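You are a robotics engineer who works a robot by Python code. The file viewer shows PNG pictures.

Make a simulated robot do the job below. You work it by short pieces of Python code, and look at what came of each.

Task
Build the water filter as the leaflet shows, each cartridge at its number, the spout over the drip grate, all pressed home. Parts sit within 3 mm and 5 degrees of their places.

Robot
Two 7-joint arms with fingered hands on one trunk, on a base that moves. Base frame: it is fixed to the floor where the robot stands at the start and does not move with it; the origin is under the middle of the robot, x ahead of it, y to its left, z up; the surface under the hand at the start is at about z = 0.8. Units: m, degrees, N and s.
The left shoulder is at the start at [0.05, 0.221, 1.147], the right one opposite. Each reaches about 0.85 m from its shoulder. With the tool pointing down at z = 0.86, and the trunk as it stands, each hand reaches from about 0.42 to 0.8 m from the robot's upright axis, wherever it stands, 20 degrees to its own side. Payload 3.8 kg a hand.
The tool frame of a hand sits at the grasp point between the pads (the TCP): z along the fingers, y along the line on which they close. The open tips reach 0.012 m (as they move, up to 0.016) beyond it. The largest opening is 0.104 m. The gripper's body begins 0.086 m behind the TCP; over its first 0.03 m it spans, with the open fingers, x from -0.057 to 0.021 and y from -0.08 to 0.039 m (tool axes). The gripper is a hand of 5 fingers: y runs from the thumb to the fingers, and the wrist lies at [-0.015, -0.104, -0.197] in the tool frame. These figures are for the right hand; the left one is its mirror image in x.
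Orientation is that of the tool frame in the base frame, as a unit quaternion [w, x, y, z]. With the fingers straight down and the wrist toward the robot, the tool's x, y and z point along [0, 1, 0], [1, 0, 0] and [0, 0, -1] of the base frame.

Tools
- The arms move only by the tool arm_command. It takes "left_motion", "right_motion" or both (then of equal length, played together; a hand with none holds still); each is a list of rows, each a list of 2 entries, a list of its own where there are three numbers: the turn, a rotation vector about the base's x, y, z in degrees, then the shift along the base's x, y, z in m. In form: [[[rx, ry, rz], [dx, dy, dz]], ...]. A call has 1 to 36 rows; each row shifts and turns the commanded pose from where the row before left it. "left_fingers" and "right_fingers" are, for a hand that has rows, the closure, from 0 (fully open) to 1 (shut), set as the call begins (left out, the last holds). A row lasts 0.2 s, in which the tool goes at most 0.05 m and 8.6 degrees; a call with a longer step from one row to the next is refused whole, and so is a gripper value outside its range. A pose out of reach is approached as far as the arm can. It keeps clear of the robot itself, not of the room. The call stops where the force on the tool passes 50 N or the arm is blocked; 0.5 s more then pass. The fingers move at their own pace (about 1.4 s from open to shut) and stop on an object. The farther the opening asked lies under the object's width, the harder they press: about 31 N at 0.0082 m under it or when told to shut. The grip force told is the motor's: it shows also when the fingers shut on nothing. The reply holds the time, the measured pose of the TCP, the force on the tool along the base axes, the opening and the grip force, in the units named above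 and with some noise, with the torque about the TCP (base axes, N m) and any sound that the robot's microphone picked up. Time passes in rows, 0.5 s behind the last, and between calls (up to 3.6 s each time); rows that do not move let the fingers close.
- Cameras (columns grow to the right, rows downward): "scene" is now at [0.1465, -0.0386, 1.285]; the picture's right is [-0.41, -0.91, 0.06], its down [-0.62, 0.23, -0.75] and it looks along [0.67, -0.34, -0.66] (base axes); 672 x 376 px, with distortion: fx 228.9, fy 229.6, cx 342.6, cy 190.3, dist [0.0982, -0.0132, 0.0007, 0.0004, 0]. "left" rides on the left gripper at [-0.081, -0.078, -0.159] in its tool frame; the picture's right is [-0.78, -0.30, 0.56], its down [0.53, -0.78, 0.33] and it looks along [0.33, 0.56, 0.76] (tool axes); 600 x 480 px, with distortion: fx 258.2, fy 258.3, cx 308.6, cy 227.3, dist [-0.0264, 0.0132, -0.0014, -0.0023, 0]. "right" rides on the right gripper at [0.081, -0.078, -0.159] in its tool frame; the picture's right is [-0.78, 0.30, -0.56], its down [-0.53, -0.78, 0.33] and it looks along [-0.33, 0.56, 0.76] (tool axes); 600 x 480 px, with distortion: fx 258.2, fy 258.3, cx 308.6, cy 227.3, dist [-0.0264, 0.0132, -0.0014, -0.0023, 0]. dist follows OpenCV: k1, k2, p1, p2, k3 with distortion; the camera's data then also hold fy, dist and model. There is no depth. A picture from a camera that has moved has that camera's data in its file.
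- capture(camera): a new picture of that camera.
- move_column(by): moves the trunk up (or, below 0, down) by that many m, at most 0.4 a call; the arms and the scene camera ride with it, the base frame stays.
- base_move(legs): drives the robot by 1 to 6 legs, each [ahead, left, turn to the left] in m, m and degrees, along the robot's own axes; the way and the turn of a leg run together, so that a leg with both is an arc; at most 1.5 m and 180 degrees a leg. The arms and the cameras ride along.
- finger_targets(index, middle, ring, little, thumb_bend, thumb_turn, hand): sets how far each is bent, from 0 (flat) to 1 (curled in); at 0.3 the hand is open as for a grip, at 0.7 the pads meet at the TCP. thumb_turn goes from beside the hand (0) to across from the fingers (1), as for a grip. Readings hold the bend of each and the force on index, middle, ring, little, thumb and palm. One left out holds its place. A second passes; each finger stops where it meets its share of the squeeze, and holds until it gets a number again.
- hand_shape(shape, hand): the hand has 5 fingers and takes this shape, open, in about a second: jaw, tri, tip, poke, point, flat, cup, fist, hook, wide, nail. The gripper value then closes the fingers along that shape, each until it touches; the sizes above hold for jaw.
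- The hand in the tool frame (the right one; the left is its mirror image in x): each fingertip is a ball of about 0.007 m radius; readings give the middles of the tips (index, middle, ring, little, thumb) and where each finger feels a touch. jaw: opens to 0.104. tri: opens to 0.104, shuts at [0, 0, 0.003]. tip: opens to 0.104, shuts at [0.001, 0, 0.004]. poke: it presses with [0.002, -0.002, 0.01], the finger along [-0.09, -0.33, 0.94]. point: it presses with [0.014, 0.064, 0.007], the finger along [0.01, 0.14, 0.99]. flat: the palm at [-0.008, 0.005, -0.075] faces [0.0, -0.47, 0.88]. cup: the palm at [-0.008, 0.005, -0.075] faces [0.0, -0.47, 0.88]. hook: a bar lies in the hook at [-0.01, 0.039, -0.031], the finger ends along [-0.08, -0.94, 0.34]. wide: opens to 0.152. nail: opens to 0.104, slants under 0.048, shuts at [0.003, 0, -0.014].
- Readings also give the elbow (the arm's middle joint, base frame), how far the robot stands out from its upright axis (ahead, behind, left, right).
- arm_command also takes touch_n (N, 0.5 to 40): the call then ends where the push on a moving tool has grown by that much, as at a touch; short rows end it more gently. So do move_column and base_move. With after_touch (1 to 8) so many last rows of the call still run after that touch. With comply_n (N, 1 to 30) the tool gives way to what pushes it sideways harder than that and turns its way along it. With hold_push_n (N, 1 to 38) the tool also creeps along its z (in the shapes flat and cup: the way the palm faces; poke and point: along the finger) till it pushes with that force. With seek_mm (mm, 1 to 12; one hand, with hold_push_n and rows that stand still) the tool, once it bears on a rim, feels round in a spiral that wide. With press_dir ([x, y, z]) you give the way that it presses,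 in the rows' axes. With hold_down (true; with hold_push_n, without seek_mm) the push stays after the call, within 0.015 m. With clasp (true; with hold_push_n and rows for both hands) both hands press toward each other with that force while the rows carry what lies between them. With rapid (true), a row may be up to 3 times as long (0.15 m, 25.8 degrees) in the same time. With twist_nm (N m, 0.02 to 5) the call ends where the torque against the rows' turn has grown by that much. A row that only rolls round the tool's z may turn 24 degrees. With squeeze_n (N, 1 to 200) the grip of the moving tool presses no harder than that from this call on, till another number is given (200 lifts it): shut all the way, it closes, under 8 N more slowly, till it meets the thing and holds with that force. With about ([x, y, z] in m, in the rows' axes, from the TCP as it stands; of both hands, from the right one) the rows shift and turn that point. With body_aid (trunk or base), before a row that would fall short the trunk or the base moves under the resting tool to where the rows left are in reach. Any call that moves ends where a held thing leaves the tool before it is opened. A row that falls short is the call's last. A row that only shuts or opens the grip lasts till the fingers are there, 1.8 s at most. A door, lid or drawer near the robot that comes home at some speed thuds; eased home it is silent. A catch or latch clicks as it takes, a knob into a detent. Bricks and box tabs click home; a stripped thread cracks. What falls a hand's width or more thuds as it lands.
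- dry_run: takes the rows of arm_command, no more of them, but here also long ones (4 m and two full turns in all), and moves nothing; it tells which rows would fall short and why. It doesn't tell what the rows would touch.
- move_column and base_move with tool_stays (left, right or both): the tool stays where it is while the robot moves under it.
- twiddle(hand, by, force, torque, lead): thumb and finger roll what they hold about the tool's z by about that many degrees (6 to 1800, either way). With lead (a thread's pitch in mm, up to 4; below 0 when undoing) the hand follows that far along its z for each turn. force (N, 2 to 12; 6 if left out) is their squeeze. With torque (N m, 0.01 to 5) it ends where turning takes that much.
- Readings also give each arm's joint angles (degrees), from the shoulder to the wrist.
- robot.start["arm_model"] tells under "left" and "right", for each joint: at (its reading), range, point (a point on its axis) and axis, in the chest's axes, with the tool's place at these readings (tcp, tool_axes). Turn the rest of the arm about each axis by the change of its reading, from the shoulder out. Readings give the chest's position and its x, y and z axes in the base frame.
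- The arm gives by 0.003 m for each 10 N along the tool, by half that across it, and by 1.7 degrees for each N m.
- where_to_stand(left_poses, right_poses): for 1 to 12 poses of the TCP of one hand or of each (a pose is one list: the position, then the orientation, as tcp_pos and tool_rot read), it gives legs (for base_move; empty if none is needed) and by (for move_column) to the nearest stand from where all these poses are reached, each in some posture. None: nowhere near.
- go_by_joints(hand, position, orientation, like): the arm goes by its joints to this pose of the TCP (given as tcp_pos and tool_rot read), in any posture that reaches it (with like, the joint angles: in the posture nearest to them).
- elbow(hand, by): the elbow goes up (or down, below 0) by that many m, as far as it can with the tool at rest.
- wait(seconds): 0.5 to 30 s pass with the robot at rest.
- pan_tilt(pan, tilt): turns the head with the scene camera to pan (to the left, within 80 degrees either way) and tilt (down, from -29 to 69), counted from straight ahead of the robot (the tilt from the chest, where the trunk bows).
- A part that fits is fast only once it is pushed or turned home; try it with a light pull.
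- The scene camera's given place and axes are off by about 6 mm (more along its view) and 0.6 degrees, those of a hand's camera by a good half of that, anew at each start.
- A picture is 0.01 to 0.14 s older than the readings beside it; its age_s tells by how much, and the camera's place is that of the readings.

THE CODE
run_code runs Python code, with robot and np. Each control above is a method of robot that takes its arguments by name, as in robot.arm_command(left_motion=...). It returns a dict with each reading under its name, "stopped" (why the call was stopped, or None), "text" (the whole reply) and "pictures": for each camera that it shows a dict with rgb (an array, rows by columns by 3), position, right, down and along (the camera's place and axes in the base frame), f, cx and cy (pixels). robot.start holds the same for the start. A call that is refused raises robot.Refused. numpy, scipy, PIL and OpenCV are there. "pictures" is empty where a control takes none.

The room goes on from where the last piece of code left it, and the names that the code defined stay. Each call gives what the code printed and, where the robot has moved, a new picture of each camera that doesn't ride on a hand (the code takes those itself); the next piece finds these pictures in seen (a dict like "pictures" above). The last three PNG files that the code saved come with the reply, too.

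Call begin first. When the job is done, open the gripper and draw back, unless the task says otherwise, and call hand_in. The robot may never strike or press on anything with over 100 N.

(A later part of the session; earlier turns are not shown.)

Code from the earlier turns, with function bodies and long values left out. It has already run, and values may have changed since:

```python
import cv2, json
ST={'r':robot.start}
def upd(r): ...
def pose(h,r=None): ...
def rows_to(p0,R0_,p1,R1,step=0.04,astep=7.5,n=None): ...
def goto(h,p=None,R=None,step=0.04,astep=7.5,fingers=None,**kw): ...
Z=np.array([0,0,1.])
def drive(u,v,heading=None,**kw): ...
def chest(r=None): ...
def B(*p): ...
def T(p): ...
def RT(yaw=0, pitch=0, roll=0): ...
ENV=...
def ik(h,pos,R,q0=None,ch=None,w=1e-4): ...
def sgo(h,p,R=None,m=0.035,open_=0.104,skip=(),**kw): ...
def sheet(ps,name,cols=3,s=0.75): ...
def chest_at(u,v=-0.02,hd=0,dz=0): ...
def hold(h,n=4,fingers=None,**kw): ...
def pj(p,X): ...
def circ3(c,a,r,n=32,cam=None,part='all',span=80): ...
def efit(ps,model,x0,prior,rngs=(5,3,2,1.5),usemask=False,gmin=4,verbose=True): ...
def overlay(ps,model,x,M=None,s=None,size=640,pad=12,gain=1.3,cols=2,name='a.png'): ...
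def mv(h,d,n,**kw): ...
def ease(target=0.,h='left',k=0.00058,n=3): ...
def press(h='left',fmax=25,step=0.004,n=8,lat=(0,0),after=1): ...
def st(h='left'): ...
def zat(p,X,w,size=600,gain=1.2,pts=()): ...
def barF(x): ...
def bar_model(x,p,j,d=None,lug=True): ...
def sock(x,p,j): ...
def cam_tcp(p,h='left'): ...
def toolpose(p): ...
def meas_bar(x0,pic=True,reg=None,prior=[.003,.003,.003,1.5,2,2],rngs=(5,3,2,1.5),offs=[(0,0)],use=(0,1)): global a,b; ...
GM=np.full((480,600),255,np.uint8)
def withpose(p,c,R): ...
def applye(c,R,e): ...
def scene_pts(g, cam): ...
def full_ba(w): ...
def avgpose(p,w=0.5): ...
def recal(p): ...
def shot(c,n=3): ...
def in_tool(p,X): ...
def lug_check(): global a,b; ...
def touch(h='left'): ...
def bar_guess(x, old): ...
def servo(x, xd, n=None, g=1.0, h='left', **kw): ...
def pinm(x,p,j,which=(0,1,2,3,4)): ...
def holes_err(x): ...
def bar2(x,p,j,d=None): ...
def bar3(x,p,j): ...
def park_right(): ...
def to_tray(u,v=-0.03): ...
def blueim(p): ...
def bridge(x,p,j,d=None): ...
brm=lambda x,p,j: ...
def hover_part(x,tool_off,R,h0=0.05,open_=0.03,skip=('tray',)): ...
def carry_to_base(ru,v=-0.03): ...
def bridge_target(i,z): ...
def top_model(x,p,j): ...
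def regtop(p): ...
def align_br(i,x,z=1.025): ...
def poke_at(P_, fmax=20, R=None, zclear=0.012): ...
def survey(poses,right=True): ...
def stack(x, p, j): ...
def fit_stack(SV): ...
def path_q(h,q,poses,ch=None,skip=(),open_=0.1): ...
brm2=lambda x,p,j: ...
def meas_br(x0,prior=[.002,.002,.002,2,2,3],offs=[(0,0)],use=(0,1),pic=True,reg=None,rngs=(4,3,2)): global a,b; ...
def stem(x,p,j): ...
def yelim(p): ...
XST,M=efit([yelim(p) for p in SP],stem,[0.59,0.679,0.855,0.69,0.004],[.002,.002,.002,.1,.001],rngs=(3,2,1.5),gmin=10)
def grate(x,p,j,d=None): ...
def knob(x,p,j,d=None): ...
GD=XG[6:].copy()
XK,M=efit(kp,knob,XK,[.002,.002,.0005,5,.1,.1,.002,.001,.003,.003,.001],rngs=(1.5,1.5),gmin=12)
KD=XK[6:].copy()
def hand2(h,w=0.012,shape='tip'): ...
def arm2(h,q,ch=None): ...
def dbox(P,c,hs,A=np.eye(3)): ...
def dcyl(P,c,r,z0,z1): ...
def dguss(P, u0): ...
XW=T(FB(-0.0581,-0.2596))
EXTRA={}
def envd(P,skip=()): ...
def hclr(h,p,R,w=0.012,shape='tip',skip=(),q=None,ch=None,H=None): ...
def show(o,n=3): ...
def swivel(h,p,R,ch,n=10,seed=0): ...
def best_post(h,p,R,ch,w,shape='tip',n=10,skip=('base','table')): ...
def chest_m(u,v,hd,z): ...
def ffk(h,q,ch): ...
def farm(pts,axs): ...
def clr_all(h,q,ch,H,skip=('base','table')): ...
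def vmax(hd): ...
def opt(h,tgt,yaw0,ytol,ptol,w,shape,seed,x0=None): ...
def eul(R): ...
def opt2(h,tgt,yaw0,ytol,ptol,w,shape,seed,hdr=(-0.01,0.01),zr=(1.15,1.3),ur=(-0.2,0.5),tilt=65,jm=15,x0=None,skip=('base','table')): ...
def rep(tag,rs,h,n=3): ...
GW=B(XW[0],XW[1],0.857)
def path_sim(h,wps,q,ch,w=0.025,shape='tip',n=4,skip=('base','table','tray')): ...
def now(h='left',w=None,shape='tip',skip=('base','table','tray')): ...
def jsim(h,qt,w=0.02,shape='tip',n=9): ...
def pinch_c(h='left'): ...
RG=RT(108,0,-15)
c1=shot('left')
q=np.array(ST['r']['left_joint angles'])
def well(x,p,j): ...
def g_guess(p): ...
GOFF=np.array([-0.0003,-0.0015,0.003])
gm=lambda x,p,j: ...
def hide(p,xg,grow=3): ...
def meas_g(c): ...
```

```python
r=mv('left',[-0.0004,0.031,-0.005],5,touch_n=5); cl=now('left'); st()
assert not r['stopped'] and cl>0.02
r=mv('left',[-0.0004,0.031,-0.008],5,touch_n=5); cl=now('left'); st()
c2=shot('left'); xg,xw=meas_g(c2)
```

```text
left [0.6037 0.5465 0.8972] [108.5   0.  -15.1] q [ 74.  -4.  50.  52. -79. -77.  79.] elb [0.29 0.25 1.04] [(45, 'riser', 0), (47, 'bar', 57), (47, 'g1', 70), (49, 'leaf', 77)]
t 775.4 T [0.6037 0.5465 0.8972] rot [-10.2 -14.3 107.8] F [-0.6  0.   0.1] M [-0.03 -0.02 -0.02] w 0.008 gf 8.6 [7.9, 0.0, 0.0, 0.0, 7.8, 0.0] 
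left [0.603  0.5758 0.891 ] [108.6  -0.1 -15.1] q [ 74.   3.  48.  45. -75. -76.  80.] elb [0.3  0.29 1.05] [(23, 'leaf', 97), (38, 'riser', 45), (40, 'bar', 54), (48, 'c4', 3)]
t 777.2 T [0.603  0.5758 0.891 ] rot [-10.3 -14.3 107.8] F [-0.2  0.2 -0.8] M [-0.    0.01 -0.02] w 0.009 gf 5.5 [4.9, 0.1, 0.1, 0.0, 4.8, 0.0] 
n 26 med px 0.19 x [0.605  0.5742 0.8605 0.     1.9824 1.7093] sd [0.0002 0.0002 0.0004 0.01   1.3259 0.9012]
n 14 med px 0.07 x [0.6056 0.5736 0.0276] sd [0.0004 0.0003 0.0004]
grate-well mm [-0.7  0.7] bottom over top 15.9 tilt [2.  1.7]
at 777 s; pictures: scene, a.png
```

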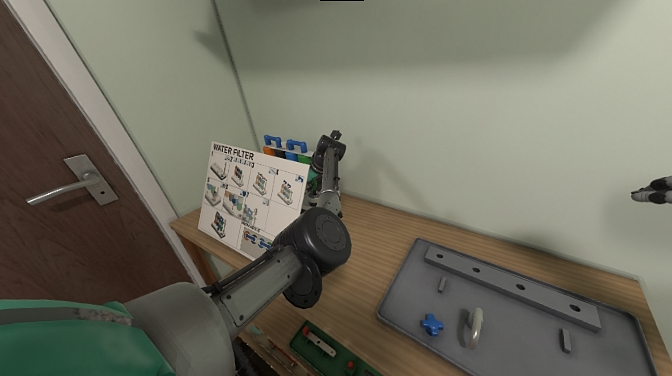

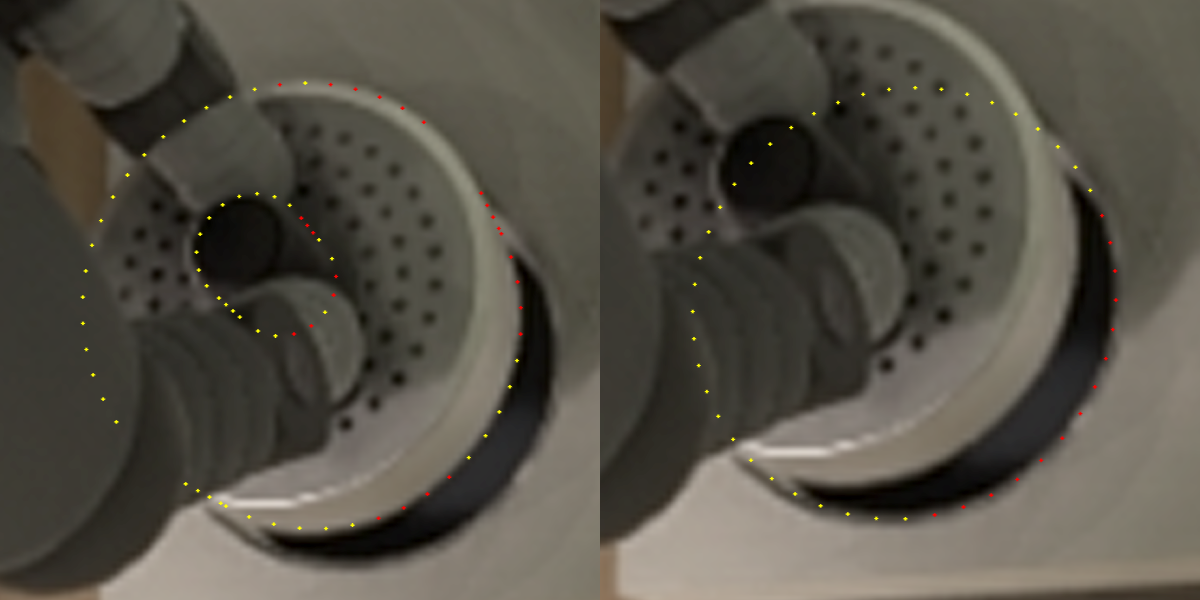

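```python
touch()
r=mv('left',[0.0006,-0.0006,-0.012],4,touch_n=2.5); st(); touch()
c3=shot('left'); xg,xw=meas_g(c3); now('left')
```

```text
tips [[-0.0009, 0.0113, 0.0041], [0.0074, -0.0022, -0.0572]] [-0.0004, -0.0138, 0.003] touch ['left_touch: [[-0.0006, 0.0058, 0.0038], -, -, -, [0.0, -0.0079, 0.0037]]']
t 778.5 T [0.606  0.5778 0.8785] rot [-10.2 -14.3 107.8] F [-0.4  0.1 -0.3] M [-0.04 -0.   -0.02] w 0.0078 gf 7.8 [7.3, 0.0, 0.0, 0.1, 7.4, 0.1] 
  tips [[-0.001, 0.01, 0.0037], [0.0083, -0.0023, -0.0581]] [-0.0004, -0.0138, 0.003] touch ['left_touch: [[-0.0003, 0.0058, 0.004], -, -, -, [-0.0003, -0.0077, 0.0028]]']
n 30 med px 0.16 x [ 0.6071  0.5757  0.8478 -0.      2.6882  0.5582] sd [0.0001 0.0002 0.0004 0.01   1.0873 0.843 ]
numpy/_core/fromnumeric.py:3860: RuntimeWarning: Mean of empty slice.
  return _methods._mean(a, axis=axis, dtype=dtype,
numpy/_core/_methods.py:144: RuntimeWarning: invalid value encountered in scalar divide
  ret = ret.dtype.type(ret / rcount)
n 0 med px nan x [0.6052 0.5748 0.0275] sd [0.002  0.002  0.0006]
grate-well mm [1.9 0.8] bottom over top 3.2 tilt [2.7 0.6]
left [0.606  0.5778 0.8785] [108.5   0.  -15.1] q [ 74.   3.  48.  43. -75. -75.  82.] elb [0.29 0.29 1.05] [(23, 'leaf', 97), (35, 'riser', 45), (41, 'bar', 60), (44, 'c4', 3)]
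at 778 s; pictures: scene, a.png
```

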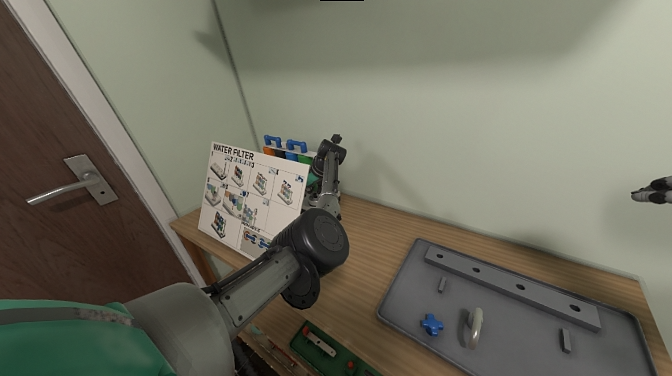

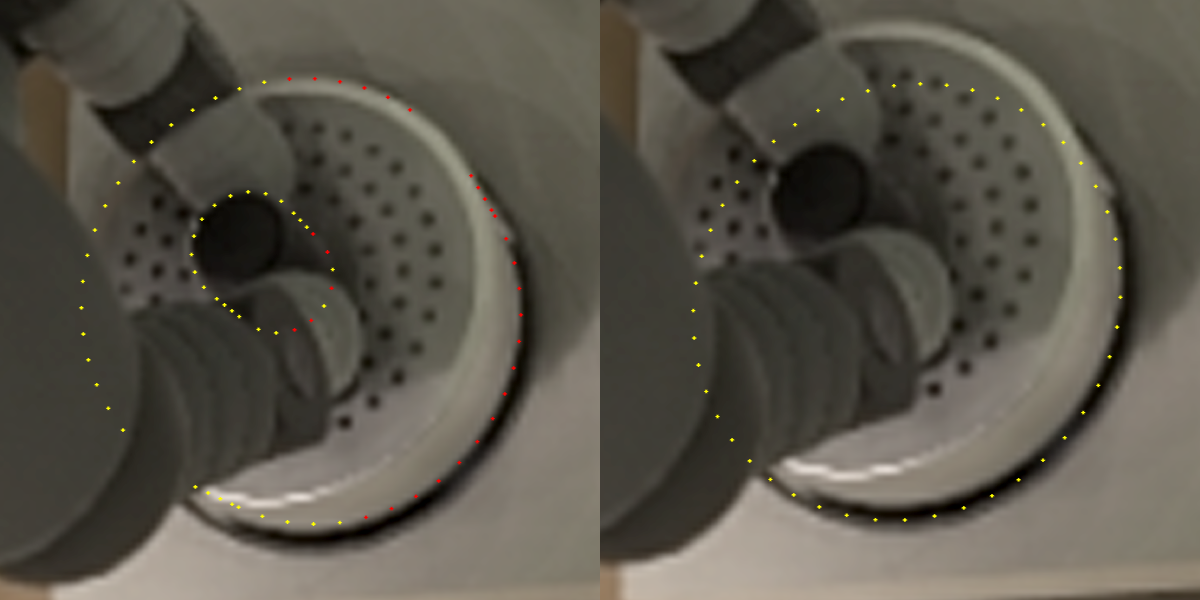

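```python
r=mv('left',[-0.0003,-0.0005,-0.012],6,touch_n=3); st(); touch()
if not r['stopped']:
    r=mv('left',[0,0,-0.011],6,touch_n=3); st(); touch()
now('left'); c4=shot('left'); sheet([zat(c4,B(XW[0],XW[1],0.85),50,700)],'a.png',1,1)
```

```text
t 780.0 T [0.6047 0.5764 0.8667] rot [-10.2 -14.3 107.8] F [-0.7  0.5  0. ] M [ 0.01 -0.01 -0.03] w 0.0084 gf 8.8 [8.9, 0.0, 0.0, 0.0, 8.7, 0.0] 
  tips [[-0.001, 0.01, 0.0037], [0.0083, -0.0023, -0.0581]] [0.0002, -0.0129, 0.003] touch ['left_touch: [[-0.0002, 0.006, 0.0041], -, -, -, [0.0012, -0.0078, 0.003]]']
STOPPED: stopped in row 6 (left hand): the force on the tool changed by as much as was asked; the commanded pose now lies on the row's line, as far along as the tool got
t 782.0 T [0.6031 0.5744 0.8583] rot [-10.2 -14.3 107.8] F [1.4 1.4 0.5] M [ 0.04  0.04 -0.02] w 0.0076 gf 10.6 [10.2, 0.0, 0.0, 0.0, 9.3, 0.0] 
  tips [[-0.001, 0.01, 0.0037], [0.0083, -0.0023, -0.0581]] [0.0002, -0.0129, 0.003] touch ['left_touch: [[0.0002, 0.0065, 0.0033], -, -, -, [-0.0003, -0.0075, 0.0018]]']
left [0.6031 0.5744 0.8583] [108.5   0.  -15.1] q [ 72.   4.  48.  42. -74. -73.  84.] elb [0.29 0.3  1.04] [(28, 'leaf', 97), (38, 'riser', 45), (42, 'g1', 70), (45, 'bar', 81)]
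at 782 s; pictures: scene, a.png
```

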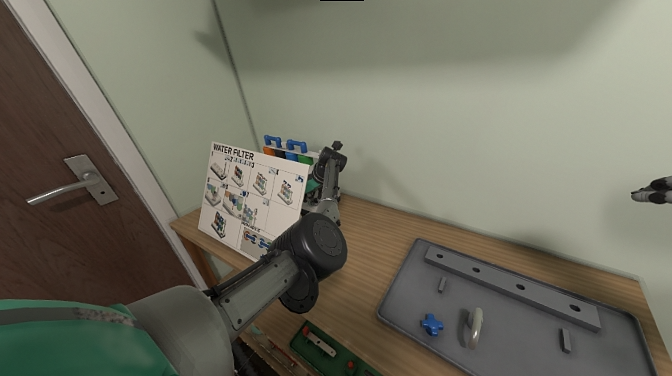

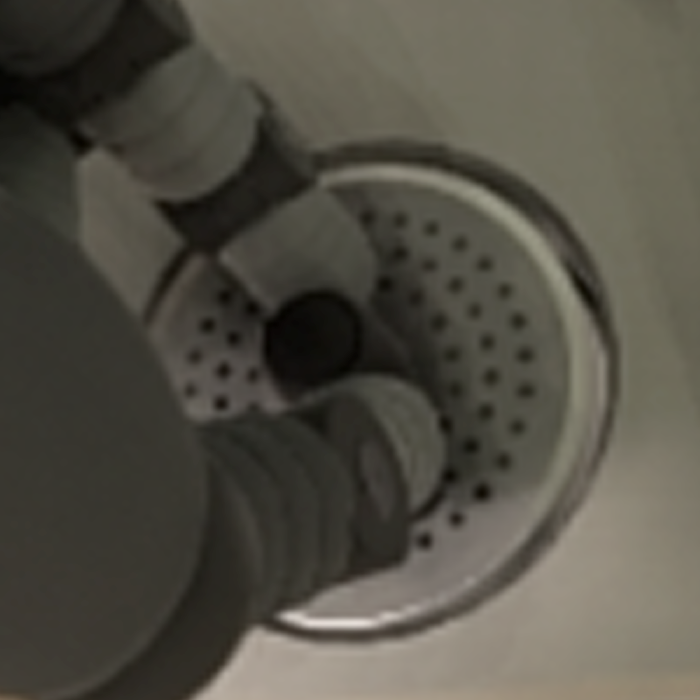

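```python
s=press('left',fmax=12,step=0.002,n=7,lat=(0.0002,0.0001)); print('snaps',s); touch()
c5=shot('left'); sheet([zat(c5,B(XW[0],XW[1],0.85),50,700)],'a.png',1,1)
```

```text
t 783.0 T [0.603  0.5748 0.8578] rot [-10.3 -14.4 107.7] F [0.5 2.  3.4] M [0.03 0.03 0.04] w 0.0076 gf 9.7 [10.3, 0.1, 0.0, 0.0, 10.0, 0.0] 
t 784.0 T [0.6036 0.5776 0.8566] rot [-10.3 -14.5 107.6] F [0.1 0.2 6.7] M [0.01 0.03 0.  ] w 0.008 gf 10.3 [10.9, 0.0, 0.0, 0.0, 10.8, 0.0] 
t 785.0 T [0.6038 0.5776 0.8565] rot [-10.4 -14.7 107.6] F [-0.1 -1.4  8.7] M [0.06 0.02 0.03] w 0.0081 gf 9.3 [11.7, 0.1, 0.0, 0.0, 11.6, 0.1] 
t 786.1 T [0.604  0.5777 0.8564] rot [-10.2 -14.7 107.6] F [-1.6 -0.9 10.9] M [0.03 0.04 0.02] w 0.0081 gf 9.8 [13.0, 0.0, 0.0, 0.1, 12.4, 0.0] 
t 787.2 T [0.604  0.5777 0.8564] rot [-10.3 -15.  107.7] F [-2.5 -1.4 12.6] M [0.   0.06 0.01] w 0.0081 gf 10.4 [14.6, 0.0, 0.0, 0.1, 13.8, 0.1] 
snaps 0
  tips [[-0.001, 0.009, 0.0038], [0.0083, -0.0023, -0.0581]] [-0.0003, -0.0135, 0.0032] touch ['left_touch: [[0.0015, 0.0071, 0.0061], -, -, -, [0.0025, -0.0097, 0.0036]]']
at 787 s; pictures: scene, a.png
```

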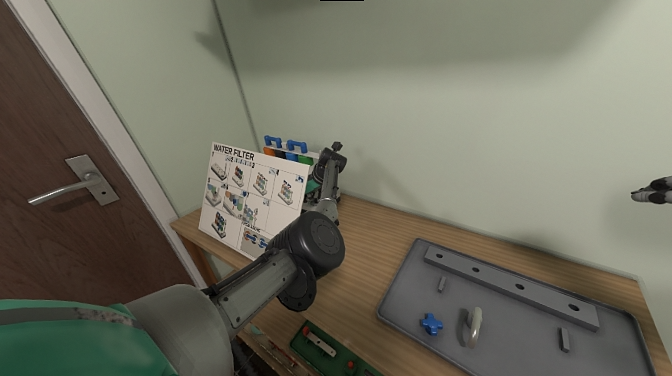

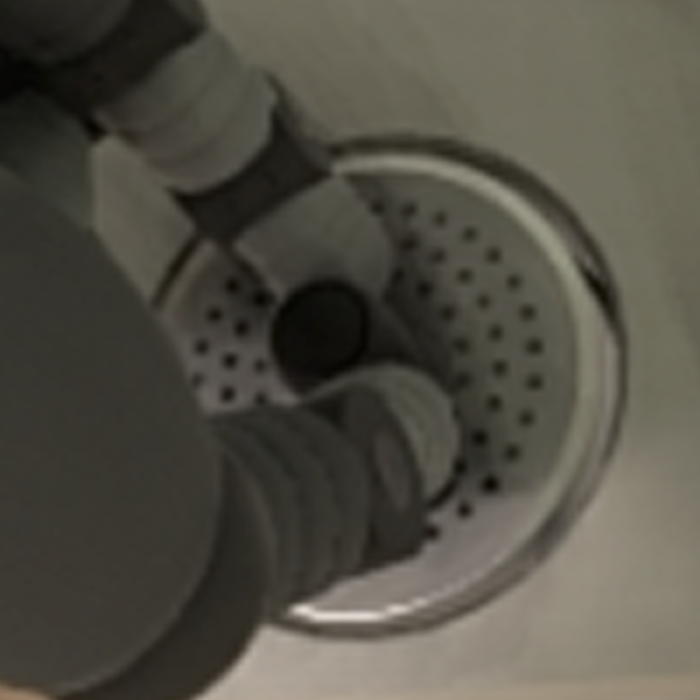

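```python
ease(2.0,k=0.0007); st()
hold('left',3,1.0,squeeze_n=3); hold('left',5,0.74); st(); touch()
mv('left',[0,0,0.02],4,touch_n=4); now('left'); d1=shot('left')
mv('left',[0.0,-0.055,0.01],6,touch_n=4); now('left'); d2=shot('left')
sheet([zat(d1,B(XW[0],XW[1],0.85),50,600),zat(d2,B(XW[0],XW[1],0.85),50,600)],'a.png',2,1)
```

```text
t 788.8 T [0.6046 0.5767 0.8588] rot [-10.2 -14.3 107.7] F [-0.5  0.2  1. ] M [-0.02 -0.04  0.  ] w 0.0082 gf 4.4 [5.1, 0.0, 0.1, 0.0, 5.4, 0.0] 
t 792.6 T [0.6046 0.577  0.8585] rot [-10.2 -14.3 107.7] F [0.  0.6 0.1] M [-0.05  0.02 -0.01] w 0.0278 gf 0.1 [0.1, 0.0, 0.0, 0.0, 0.8, 0.1] 
  tips [[0.0, 0.0211, 0.0038], [0.0082, -0.0041, -0.0489]] [-0.0006, -0.0211, 0.003] touch ['left_touch: [-, -, -, -, [0.0061, -0.0239, 0.0113]]']
left [0.6035 0.5781 0.8769] [108.3   0.1 -15.2] q [ 73.   4.  48.  44. -74. -75.  82.] elb [0.29 0.29 1.04] [(21, 'leaf', 97), (37, 'riser', 45), (44, 'bar', 60), (44, 'c4', 3)]
left [0.6051 0.5225 0.8862] [108.5   0.2 -15. ] q [ 69.  -3.  41.  53. -71. -81.  82.] elb [0.28 0.25 1.03] [(47, 'g1', 70), (51, 'bar', 56), (52, 'riser', 0), (54, 'leaf', 89)]
at 796 s; pictures: scene, a.png
```

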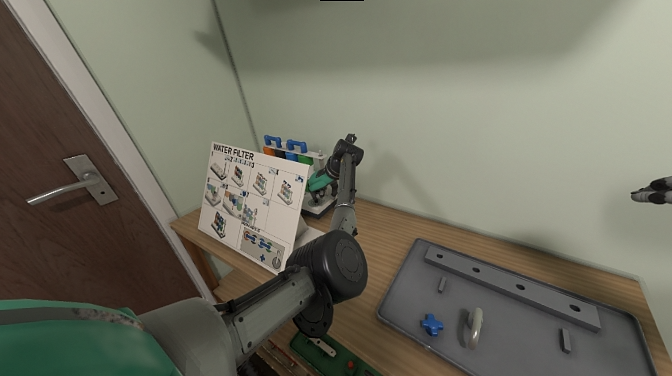

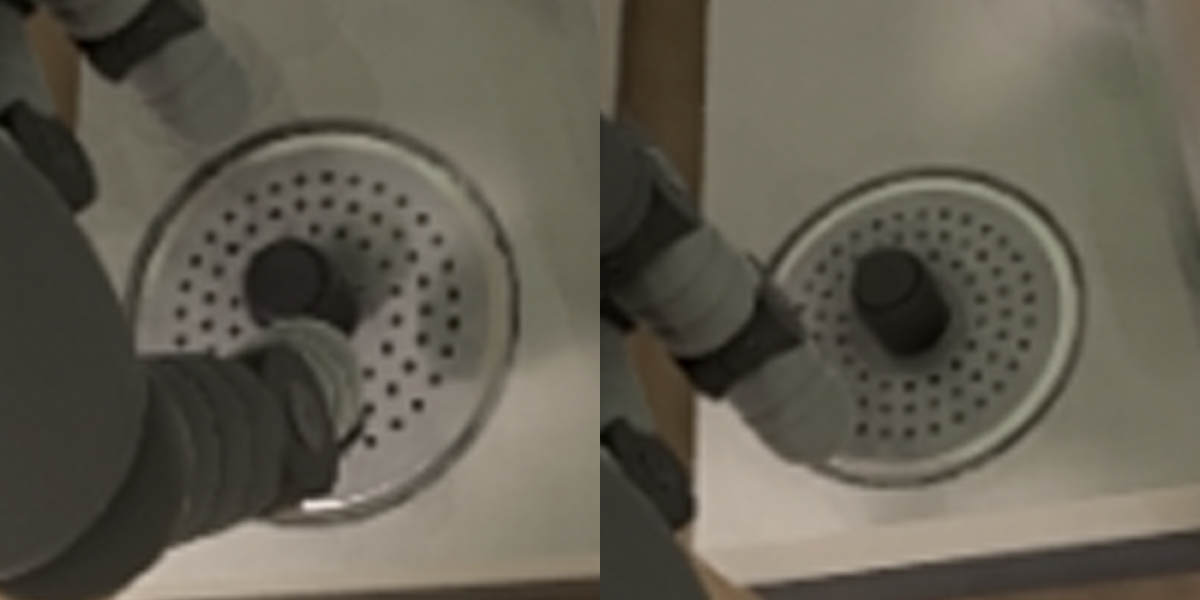

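```python
mv('left',[0,-0.01,0.03],3); drive(-0.15,-0.08,-48); now('left'); now('right')
EXTRA['pip']=lambda P:dcyl(P,XW,0.0066,0.84,0.8595)
def dtray(P):
    fl=dbox(P,np.array([0.505,0.03,0.8022]),np.array([0.125,0.19,0.0022])); o=dbox(P,*ENV['tray']); inner=np.maximum(np.abs(P[:,0]-0.505)-0.117,np.abs(P[:,1]-0.03)-0.182)
    return np.minimum(fl,np.hypot(np.maximum(o,0),np.maximum(-inner,0)))
EXTRA['tray2']=dtray; EXTRA['tabletop']=lambda P:dbox(P,np.array([0.535,0.405,0.4005]),np.array([0.225,0.625,0.4005]))
for rol in (-35,-40,-45,-50,-55):
    R=RT(72.2,0,rol); H=hand2('left',0.034); tg=B(XK[0],XK[1],0.8041+0.0196)-R@np.array([0,0,0.0035])
    Hs=(H[0][3:],H[1][3:])
    o=hclr('left',tg,R,H=H,skip=('tray','table','knob')); 
    R=RT(135.7,0,rol); tg2=B(XST[0],XST[1],0.8446+0.0196)-R@np.array([0,0,0.0035]); best=None
    for ru,z in ((-0.02,1.15),(-0.02,1.1),(-0.02,1.07)):
        ch=chest_m(ru,-0.03,0,z); out=[]
        for j3 in (55,70,85,100):
            q,e=ik('left',tg2,R,[82,0,j3,50,-35-j3,-52,120],ch)
            if e<0.001:
                _,_,D=clr_all('left',q,ch,hand2('left',0.03),('table','tray')); oo=sorted([(v.min(),k,int(v.argmin())) for k,v in D.items()]); out.append((D['leaf'].min(),q,oo))
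        out.sort(key=lambda a:-a[0]); print(rol,'tray',show(o,3),'| stem',z,[(q.round().tolist(),show(oo,5)) for _,q,oo in out[:1]])
```

```text
base at [-0.1532 -0.0856  0.    ] -47.9
left [0.5527 0.3279 0.9189] [108.3   0.1 -15.2] q [ 69.  -2.  35.  56. -67. -87.  80.] elb [0.23 0.07 1.03] [(113, 'leaf', 11), (115, 'wall', 81), (143, 'spout', 107), (144, 'rack', 48)]
right [ 0.4731 -0.2848  1.0627] [55.4 40.1  0.1] q [ 40.  46. -15. 109.  93. -52. -29.] elb [ 0.1  -0.58  0.99] [(245, 'wall', 38), (295, 'rack', 45), (354, 'spout', 0), (386, 'shelf', 7)]
-35 tray [(10, 'spout', 48), (11, 'tray2', 45), (14, 'tabletop', 45)] | stem 1.15 []
-35 tray [(10, 'spout', 48), (11, 'tray2', 45), (14, 'tabletop', 45)] | stem 1.1 []
-35 tray [(10, 'spout', 48), (11, 'tray2', 45), (14, 'tabletop', 45)] | stem 1.07 [([96.0, 20.0, 81.0, 20.0, -123.0, -65.0, 119.0], [(-4, 'leaf', 100), (11, 'base', 45), (19, 'c4', 48), (21, 'br2', 81), (22, 'riser', 81)])]
-40 tray [(10, 'spout', 48), (11, 'tray2', 45), (14, 'tabletop', 45)] | stem 1.15 []
-40 tray [(10, 'spout', 48), (11, 'tray2', 45), (14, 'tabletop', 45)] | stem 1.1 [([90.0, 18.0, 81.0, 23.0, -123.0, -60.0, 125.0], [(0, 'leaf', 99), (11, 'base', 45), (20, 'c4', 48), (23, 'riser', 81), (32, 'bar', 81)])]
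-40 tray [(10, 'spout', 48), (11, 'tray2', 45), (14, 'tabletop', 45)] | stem 1.07 [([89.0, 13.0, 70.0, 35.0, -107.0, -61.0, 116.0], [(11, 'base', 45), (14, 'leaf', 99), (20, 'c4', 48), (23, 'riser', 81), (32, 'bar', 81)])]
-45 tray [(11, 'tray2', 45), (11, 'spout', 48), (14, 'tabletop', 45)] | stem 1.15 []
-45 tray [(11, 'tray2', 45), (11, 'spout', 48), (14, 'tabletop', 45)] | stem 1.1 [([87.0, 11.0, 81.0, 34.0, -122.0, -53.0, 126.0], [(11, 'base', 45), (15, 'leaf', 99), (20, 'c4', 48), (28, 'riser', 81), (34, 'bar', 81)])]
-45 tray [(11, 'tray2', 45), (11, 'spout', 48), (14, 'tabletop', 45)] | stem 1.07 [([86.0, 9.0, 70.0, 43.0, -107.0, -56.0, 117.0], [(11, 'base', 45), (20, 'c4', 48), (24, 'leaf', 98), (28, 'riser', 81), (34, 'bar', 81)])]
-50 tray [(7, 'tray2', 27), (12, 'spout', 48), (12, 'tabletop', 38)] | stem 1.15 []
-50 tray [(7, 'tray2', 27), (12, 'spout', 48), (12, 'tabletop', 38)] | stem 1.1 [([84.0, 8.0, 80.0, 41.0, -121.0, -48.0, 129.0], [(11, 'base', 45), (21, 'c4', 48), (23, 'leaf', 98), (30, 'g1', 80), (36, 'riser', 81)])]
-50 tray [(7, 'tray2', 27), (12, 'spout', 48), (12, 'tabletop', 38)] | stem 1.07 [([83.0, 6.0, 69.0, 48.0, -106.0, -52.0, 119.0], [(11, 'base', 45), (21, 'c4', 48), (30, 'g1', 80), (31, 'leaf', 98), (36, 'riser', 81)])]
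-55 tray [(3, 'tray2', 27), (6, 'tabletop', 38), (12, 'spout', 48)] | stem 1.15 [([79.0, 16.0, 87.0, 22.0, -141.0, -48.0, 152.0], [(10, 'base', 45), (11, 'leaf', 98), (22, 'c4', 48), (23, 'g1', 80), (38, 'c3', 45)])]
-55 tray [(3, 'tray2', 27), (6, 'tabletop', 38), (12, 'spout', 48)] | stem 1.1 [([81.0, 5.0, 78.0, 45.0, -121.0, -44.0, 133.0], [(10, 'base', 45), (22, 'c4', 48), (23, 'g1', 80), (31, 'leaf', 98), (38, 'c3', 45)])]
-55 tray [(3, 'tray2', 27), (6, 'tabletop', 38), (12, 'spout', 48)] | stem 1.07 [([86.0, 2.0, 79.0, 52.0, -119.0, -43.0, 126.0], [(10, 'base', 45), (22, 'c4', 48), (23, 'g1', 80), (38, 'leaf', 97), (38, 'c3', 45)])]
at 800 s; pictures: scene
```

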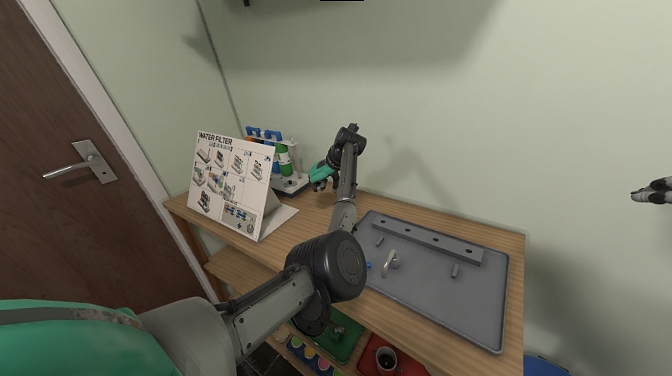

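```python
upd(robot.pan_tilt(pan=15,tilt=40))
ROLL=-48; RK=RT(72.2,0,ROLL); KP=B(XK[0],XK[1],0.8041+0.0196)
q=np.array(ST['r']['left_joint angles']); p,R=pose('left')
SK=('table','tray')
path_sim('left',[(p,R),(B(0.48,0.2,0.95),RK),(KP+Z*0.10,RK),(KP+Z*0.03,RK),(KP,RK)],q,chest(),w=0.034,skip=SK+('knob',))
print(robot.dry_run(left_motion=rows_to(p,R,B(0.48,0.2,0.95),RK,0.04,7)+rows_to(B(0.48,0.2,0.95),RK,KP,RK,0.04,7))['text'].split('\n')[0])
```

```text
[0.553 0.33  0.918] [108.3   0.1 -15.1] [ 69.  -2.  35.  56. -67. -87.  80.] e 0.0 elb [0.23 0.07 1.03] [(105, 'tabletop', 45), (111, 'leaf', 11), (114, 'wall', 81)]
[0.48 0.2  0.95] [ 72.2  -0.  -48. ] [ 28. -23.  27. 123. -22. -70.  47.] e 0.0 elb [ 0.09 -0.03  0.9 ] [(113, 'tabletop', 0), (115, 'tray2', 45), (126, 'rack', 45)]
[0.414 0.119 0.924] [ 72.2   0.  -48. ] [  3. -23.   6. 137. -29. -68.  63.] e 0.0 elb [-0.03 -0.04  0.88] [(44, 'spout', 45), (102, 'tray2', 38), (112, 'tabletop', 45)]
[0.414 0.119 0.854] [ 72.2   0.  -48. ] [ -4. -22.   8. 130. -27. -55.  68.] e 0.0 elb [-0.06 -0.04  0.88] [(10, 'spout', 48), (35, 'tray2', 38), (42, 'tabletop', 45)]
[0.414 0.119 0.824] [ 72.2   0.  -48. ] [ -6. -22.   9. 126. -27. -50.  70.] e 0.0 elb [-0.07 -0.04  0.88] [(6, 'tray2', 27), (10, 'spout', 48), (12, 'tabletop', 45)]
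every row is in reach
at 801 s; pictures: scene
```

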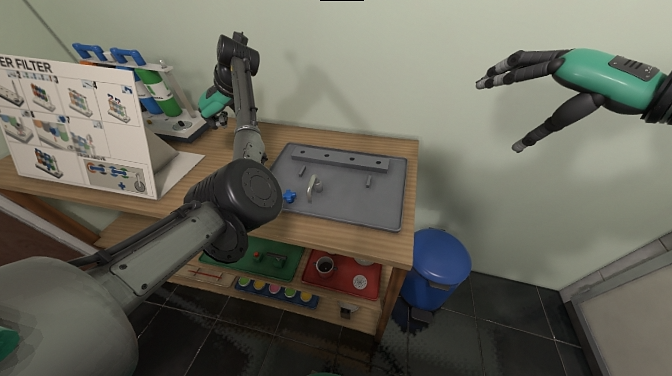

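```python
mv('left',[0,0,0.06],3)
drive(-0.27,-0.14,-48); now('left',skip=SK); now('right')
q=np.array(ST['r']['left_joint angles']); p,R=pose('left')
path_sim('left',[(p,R),(KP+Z*0.12,RK),(KP+Z*0.03,RK),(KP,RK)],q,chest(),w=0.034,skip=SK+('knob',))
hold('left',4,0.70)
assert sgo('left',KP+Z*0.12,RK,open_=0.03,m=0.02,step=0.02)
now('left',skip=SK); k1=shot('left')
assert sgo('right',B(0.50,-0.10,0.98),RT(75,50),m=0.04)
kr=shot('right'); now('right')
sheet([k1,kr],'a.png',2,1.2)
```

```text
base at [-0.2703 -0.1363  0.    ] -48.1
left [0.4982 0.2128 0.979 ] [108.2   0.1 -15.2] q [ 73.  -0.  30.  57. -65. -93.  77.] elb [ 0.19 -0.04  1.05] [(152, 'spout', 45), (154, 'rack', 45), (156, 'tray2', 45), (166, 'tabletop', 45)]
right [ 0.416  -0.4027  1.0632] [55.4 40.1  0.1] q [ 40.  46. -15. 109.  93. -52. -29.] elb [ 0.05 -0.69  0.99] [(302, 'tabletop', 45), (302, 'wall', 38), (340, 'tray2', 45), (378, 'rack', 0)]
[0.498 0.213 0.979] [108.2   0.1 -15.2] [ 74.  -0.  30.  56. -65. -93.  77.] e 0.0 elb [ 0.19 -0.04  1.05] [(150, 'spout', 45), (153, 'rack', 45), (156, 'tray2', 45)]
[0.414 0.119 0.944] [ 72.2  -0.  -48. ] [ 29. -20.  33. 122. -15. -70.  43.] e 0.0 elb [ 0.03 -0.13  0.89] [(62, 'spout', 45), (122, 'tray2', 38), (132, 'tabletop', 45)]
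[0.414 0.119 0.854] [ 72.2   0.  -48. ] [ 21. -21.  35. 115. -10. -56.  43.] e 0.0 elb [-0.   -0.14  0.88] [(10, 'spout', 48), (35, 'tray2', 38), (42, 'tabletop', 45)]
[0.414 0.119 0.824] [ 72.2   0.  -48. ] [ 19. -21.  36. 112.  -8. -51.  43.] e 0.0 elb [-0.01 -0.14  0.88] [(6, 'tray2', 27), (10, 'spout', 48), (12, 'tabletop', 45)]
left [0.4131 0.1182 0.9429] [ 71.9   0.3 -48.2] q [ 18.   2.  20. 123.  -8. -75.  66.] elb [-0.01 -0.03  0.86] [(62, 'spout', 45), (103, 'knob', 45), (121, 'tray2', 38), (131, 'tabletop', 45)]
right [ 0.5002 -0.1015  0.9803] [75.1 50.2  0.2] q [ 62.  -4. -32.  51. 101. -49. -74.] elb [ 0.16 -0.46  1.  ] [(113, 'tray2', 45), (123, 'rack', 45), (123, 'tabletop', 45), (174, 'spout', 0)]
at 810 s; pictures: scene, a.png
```

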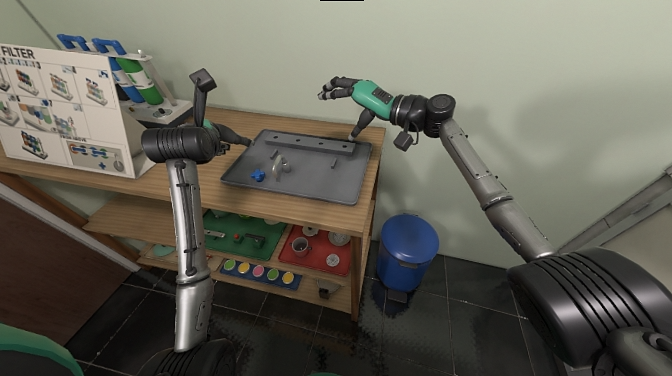

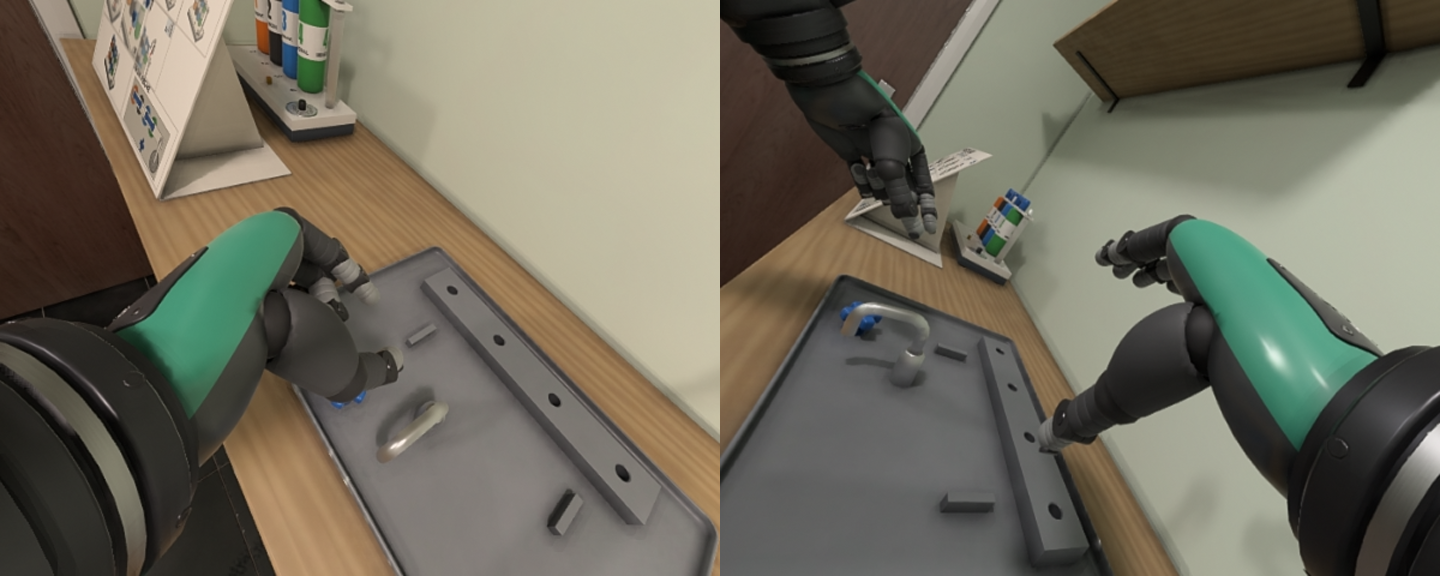

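```python
goto('left',KP+B(-0.04,0.012,0.06),RK,step=0.02); now('left',skip=SK); k2=shot('left'); k2['mask']=GM
goto('left',KP+B(-0.025,0.008,0.032),RK,step=0.012); now('left',skip=SK); k3=shot('left'); k3['mask']=GM
km=lambda x,p,j:knob(x,p,j,KD)
x,M=efit([k2,k3],km,XK[:6],[.002,.002,.0002,2,.1,.1],rngs=(3,2,1.5),usemask=True)
sheet(overlay([k2,k3],km,x,M,size=600,name=None)+[zat(k2,KP,40,600),zat(k3,KP,40,600)],'a.png',2,1)
```

```text
left [0.3748 0.131  0.8843] [ 72.6  -0.2 -47.7] q [ -0.  14.  19. 125.  -0. -66.  80.] elb [-0.1   0.03  0.87] [(40, 'spout', 45), (50, 'knob', 45), (62, 'tray2', 45), (72, 'tabletop', 45)]
left [0.3881 0.1262 0.856 ] [ 71.9   0.1 -48. ] q [  0.  12.  17. 120.  -3. -60.  81.] elb [-0.1   0.02  0.86] [(20, 'knob', 45), (29, 'spout', 45), (33, 'tray2', 45), (44, 'tabletop', 45)]
n 80 med px 0.34 x [ 0.413   0.1177  0.8041 29.0801 -0.0333 -0.0938] sd [0.0002 0.0001 0.0002 0.3553 0.0986 0.0996]
at 812 s; pictures: scene, a.png
```

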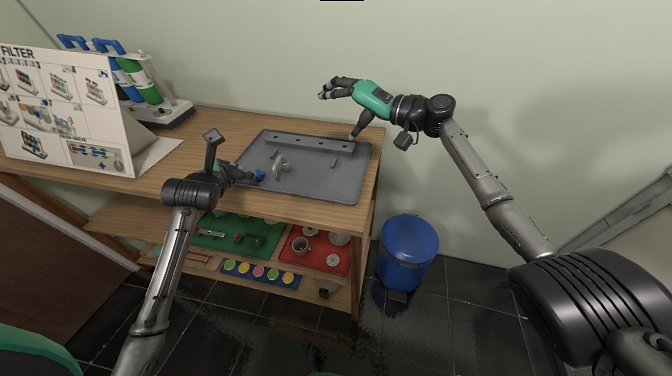

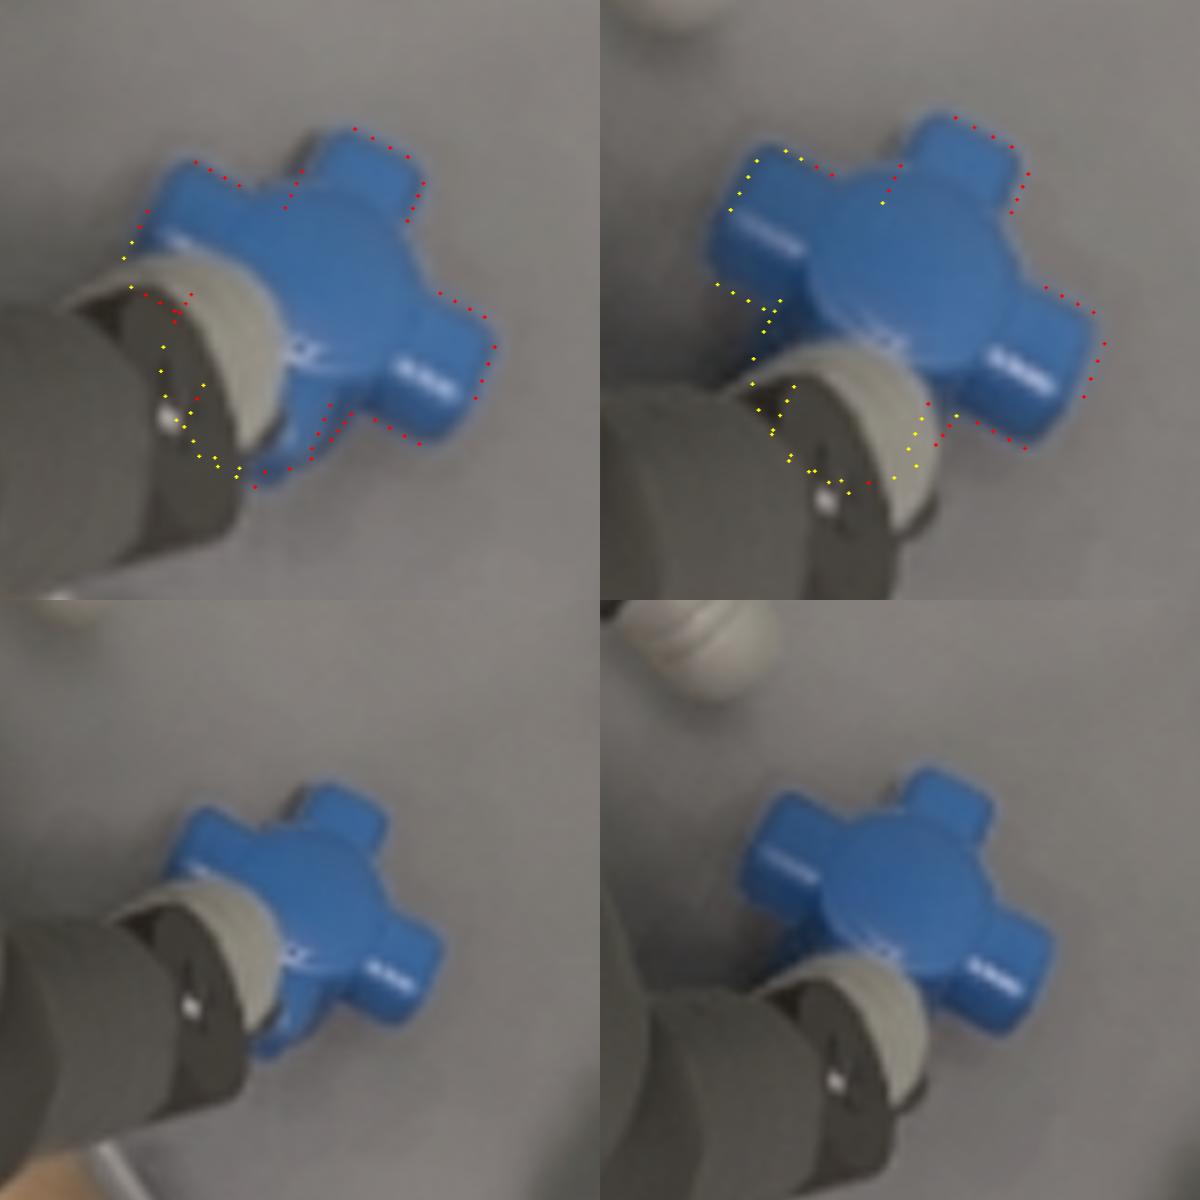

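```python
XK2=(x+XK[:6])/2; XK2[3]=28.2; RK=RT(45+XK2[3],0,ROLL)
pc=np.array([-0.0003,-0.0015,0.0035]); KP=B(XK2[0],XK2[1],0.8041+0.0196); tg=KP-RK@pc
goto('left',tg+Z*0.022,RK,step=0.008,touch_n=3); st(); now('left',skip=SK+('knob',))
goto('left',tg,RK,step=0.004,touch_n=2.5); st(); touch(); now('left',skip=SK+('knob',))
k4=shot('left'); k4['mask']=GM; kr=shot('right')
x,M=efit([k4],km,XK2[:6],[.002,.002,.0002,1,.1,.1],rngs=(3,2,1.5),usemask=True)
p,R=pose('left'); print('knob in tool',(R.T@(KP-p)).round(4),'camera',in_tool(k4,B(x[0],x[1],0.8237)).round(4),'pinch',pinch_c())
sheet(overlay([k4],km,x,M,size=600,name=None)+[zat(k4,KP,50,600),zat(kr,KP,40,600)],'a.png',3,0.9)
```

```text
t 813.3 T [0.4138 0.1197 0.8474] rot [-41.6 -30.6  68.9] F [ 0.5 -0.5 -0.6] M [ 0.01  0.03 -0.02] w 0.0313 gf 0.1 [0.0, 0.0, 0.0, 0.0, 0.0, 0.0] 
left [0.4138 0.1197 0.8474] [ 73.7  -0.4 -48.3] q [  4.  13.  13. 115.  -7. -60.  86.] elb [-0.08  0.02  0.86] [(11, 'spout', 48), (29, 'tray2', 38), (35, 'tabletop', 38), (134, 'rack', 0)]
t 815.0 T [0.4099 0.1213 0.8273] rot [-41.  -30.6  68.7] F [-0.2 -0.4 -0.3] M [-0.01  0.01 -0.04] w 0.0313 gf 0.0 [0.0, 0.0, 0.1, 0.1, 0.1, 0.1] 
  tips [[-0.0003, 0.0228, 0.0034], [0.0084, -0.0042, -0.0471]] [0.0002, -0.024, 0.0027] touch []
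left [0.4099 0.1213 0.8273] [ 73.3   0.  -47.9] q [  3.  12.  13. 113.  -8. -56.  86.] elb [-0.09  0.02  0.86] [(11, 'tray2', 27), (14, 'spout', 48), (15, 'tabletop', 45), (136, 'rack', 0)]
n 25 med px 0.26 x [ 0.4136  0.118   0.8041 27.9199 -0.024  -0.0997] sd [0.0002 0.0002 0.0002 0.5849 0.0994 0.0998]
knob in tool [-0.0003 -0.0019  0.0057] camera [-0.     -0.0012  0.0053] pinch [-0.     -0.0006  0.003 ]
at 815 s; pictures: scene, a.png
```

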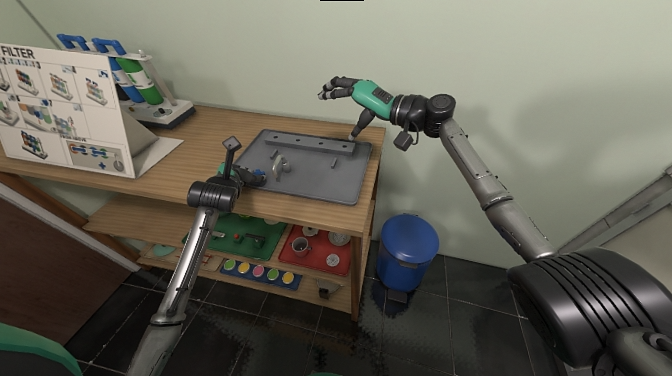

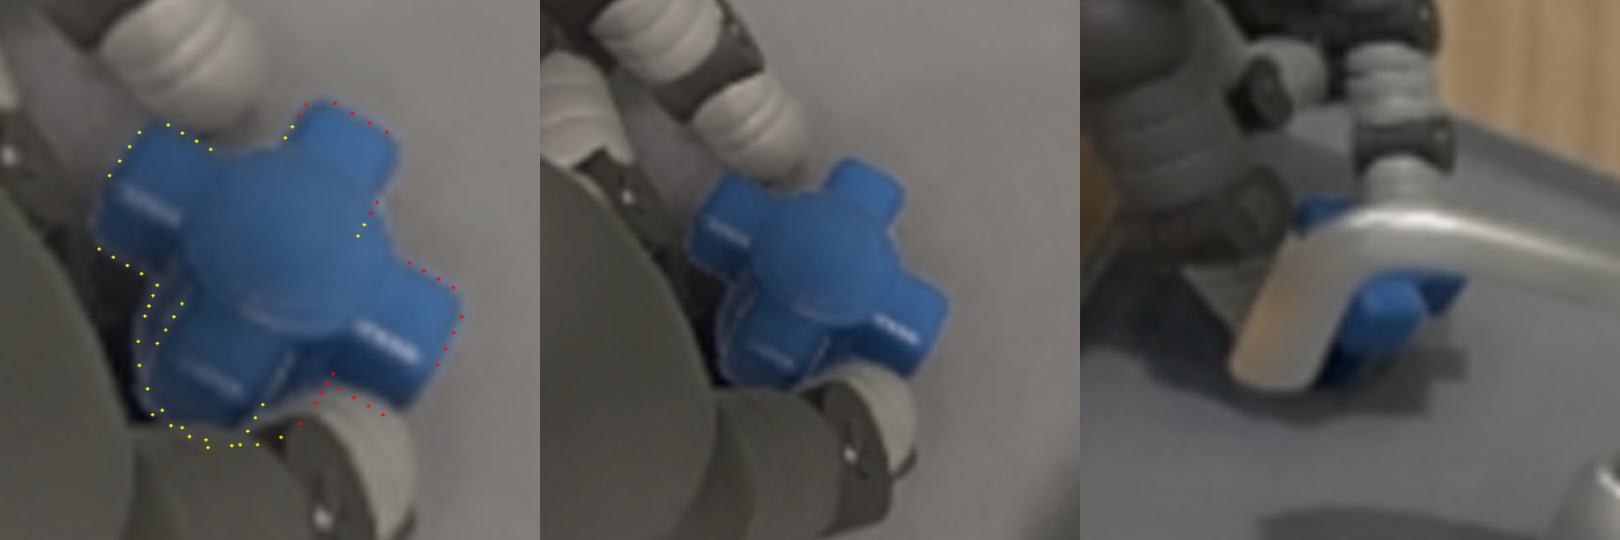

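```python
d=T(RK@np.array([0,0,0.002])); mv('left',d,3,touch_n=3); st()
hold('left',9,1.0,squeeze_n=5); st(); touch()
hold('left',3,1.0,squeeze_n=10); st(); touch()
k5=shot('left'); k5['mask']=GM; x5,M5=efit([k5],km,XK2[:6],[.002,.002,.0003,2,1,1],rngs=(3,2,1.5),usemask=True); P5=pose('left')
mv('left',[0,0.002,0.012],4); st(); touch()
mv('left',[0,0.01,0.05],4); st(); now('left',skip=SK+('knob',))
k6=shot('left'); k6['mask']=GM; kr=shot('right'); t=pose('left')[0]
sheet([zat(k5,P5[0],45,600),zat(k6,t,45,600),zat(kr,t,35,600)],'a.png',3,0.9)
```

```text
t 816.1 T [0.4118 0.1204 0.8252] rot [-41.  -30.6  68.7] F [ 1.9  0.  -0.6] M [-0.01  0.01  0.01] w 0.0313 gf 0.0 [0.0, 0.0, 0.0, 0.0, 0.1, 0.1] 
t 818.6 T [0.4119 0.1205 0.8254] rot [-41.  -30.6  68.7] F [-0.1 -0.   1.1] M [-0.01 -0.01  0.04] w 0.0195 gf 4.8 [4.9, 0.1, 0.0, 0.0, 5.3, 0.0] 
  tips [[-0.0005, 0.0172, 0.0039], [0.0076, -0.0028, -0.0568]] [0.0, -0.0185, 0.0031] touch ['left_touch: [[-0.0015, 0.015, 0.0001], -, -, -, [-0.0001, -0.0159, -0.0031]]']
t 819.3 T [0.4119 0.1205 0.8254] rot [-41.  -30.6  68.7] F [-0.9  0.3  0.5] M [ 0.01 -0.01 -0.02] w 0.0183 gf 9.5 [9.6, 0.1, 0.0, 0.1, 9.6, 0.0] 
  tips [[-0.0012, 0.0162, 0.0037], [0.0073, -0.0028, -0.0581]] [-0.0002, -0.0171, 0.003] touch ['left_touch: [[-0.0005, 0.015, -0.0002], -, -, -, [-0.0001, -0.0145, -0.0016]]']
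n 19 med px 0.1 x [ 0.4136  0.119   0.8041 26.4903 -0.0694 -0.2164] sd [0.0003 0.0003 0.0003 0.7069 0.7641 0.8823]
t 820.5 T [0.4116 0.1208 0.8363] rot [-41.  -30.6  68.7] F [0.2 0.2 0. ] M [0.03 0.03 0.01] w 0.0182 gf 10.1 [9.5, 0.0, 0.1, 0.1, 9.5, 0.0] 
  tips [[-0.0012, 0.0162, 0.0037], [0.0073, -0.0028, -0.0581]] [-0.0002, -0.0171, 0.003] touch ['left_touch: [[0.0003, 0.0151, 0.0003], -, -, -, [0.0004, -0.0145, -0.0019]]']
t 821.7 T [0.4135 0.1335 0.8884] rot [-41.  -30.6  68.7] F [ 0.1  0.3 -0.1] M [-0.01  0.01 -0.03] w 0.0182 gf 9.9 [9.8, 0.1, 0.0, 0.0, 9.6, 0.0] 
left [0.4135 0.1335 0.8884] [ 73.3   0.  -47.9] q [  7.  16.  15. 118.  -3. -66.  83.] elb [-0.06  0.04  0.87] [(35, 'spout', 48), (68, 'tray2', 38), (76, 'tabletop', 45), (148, 'rack', 0)]
at 822 s; pictures: scene, a.png
```

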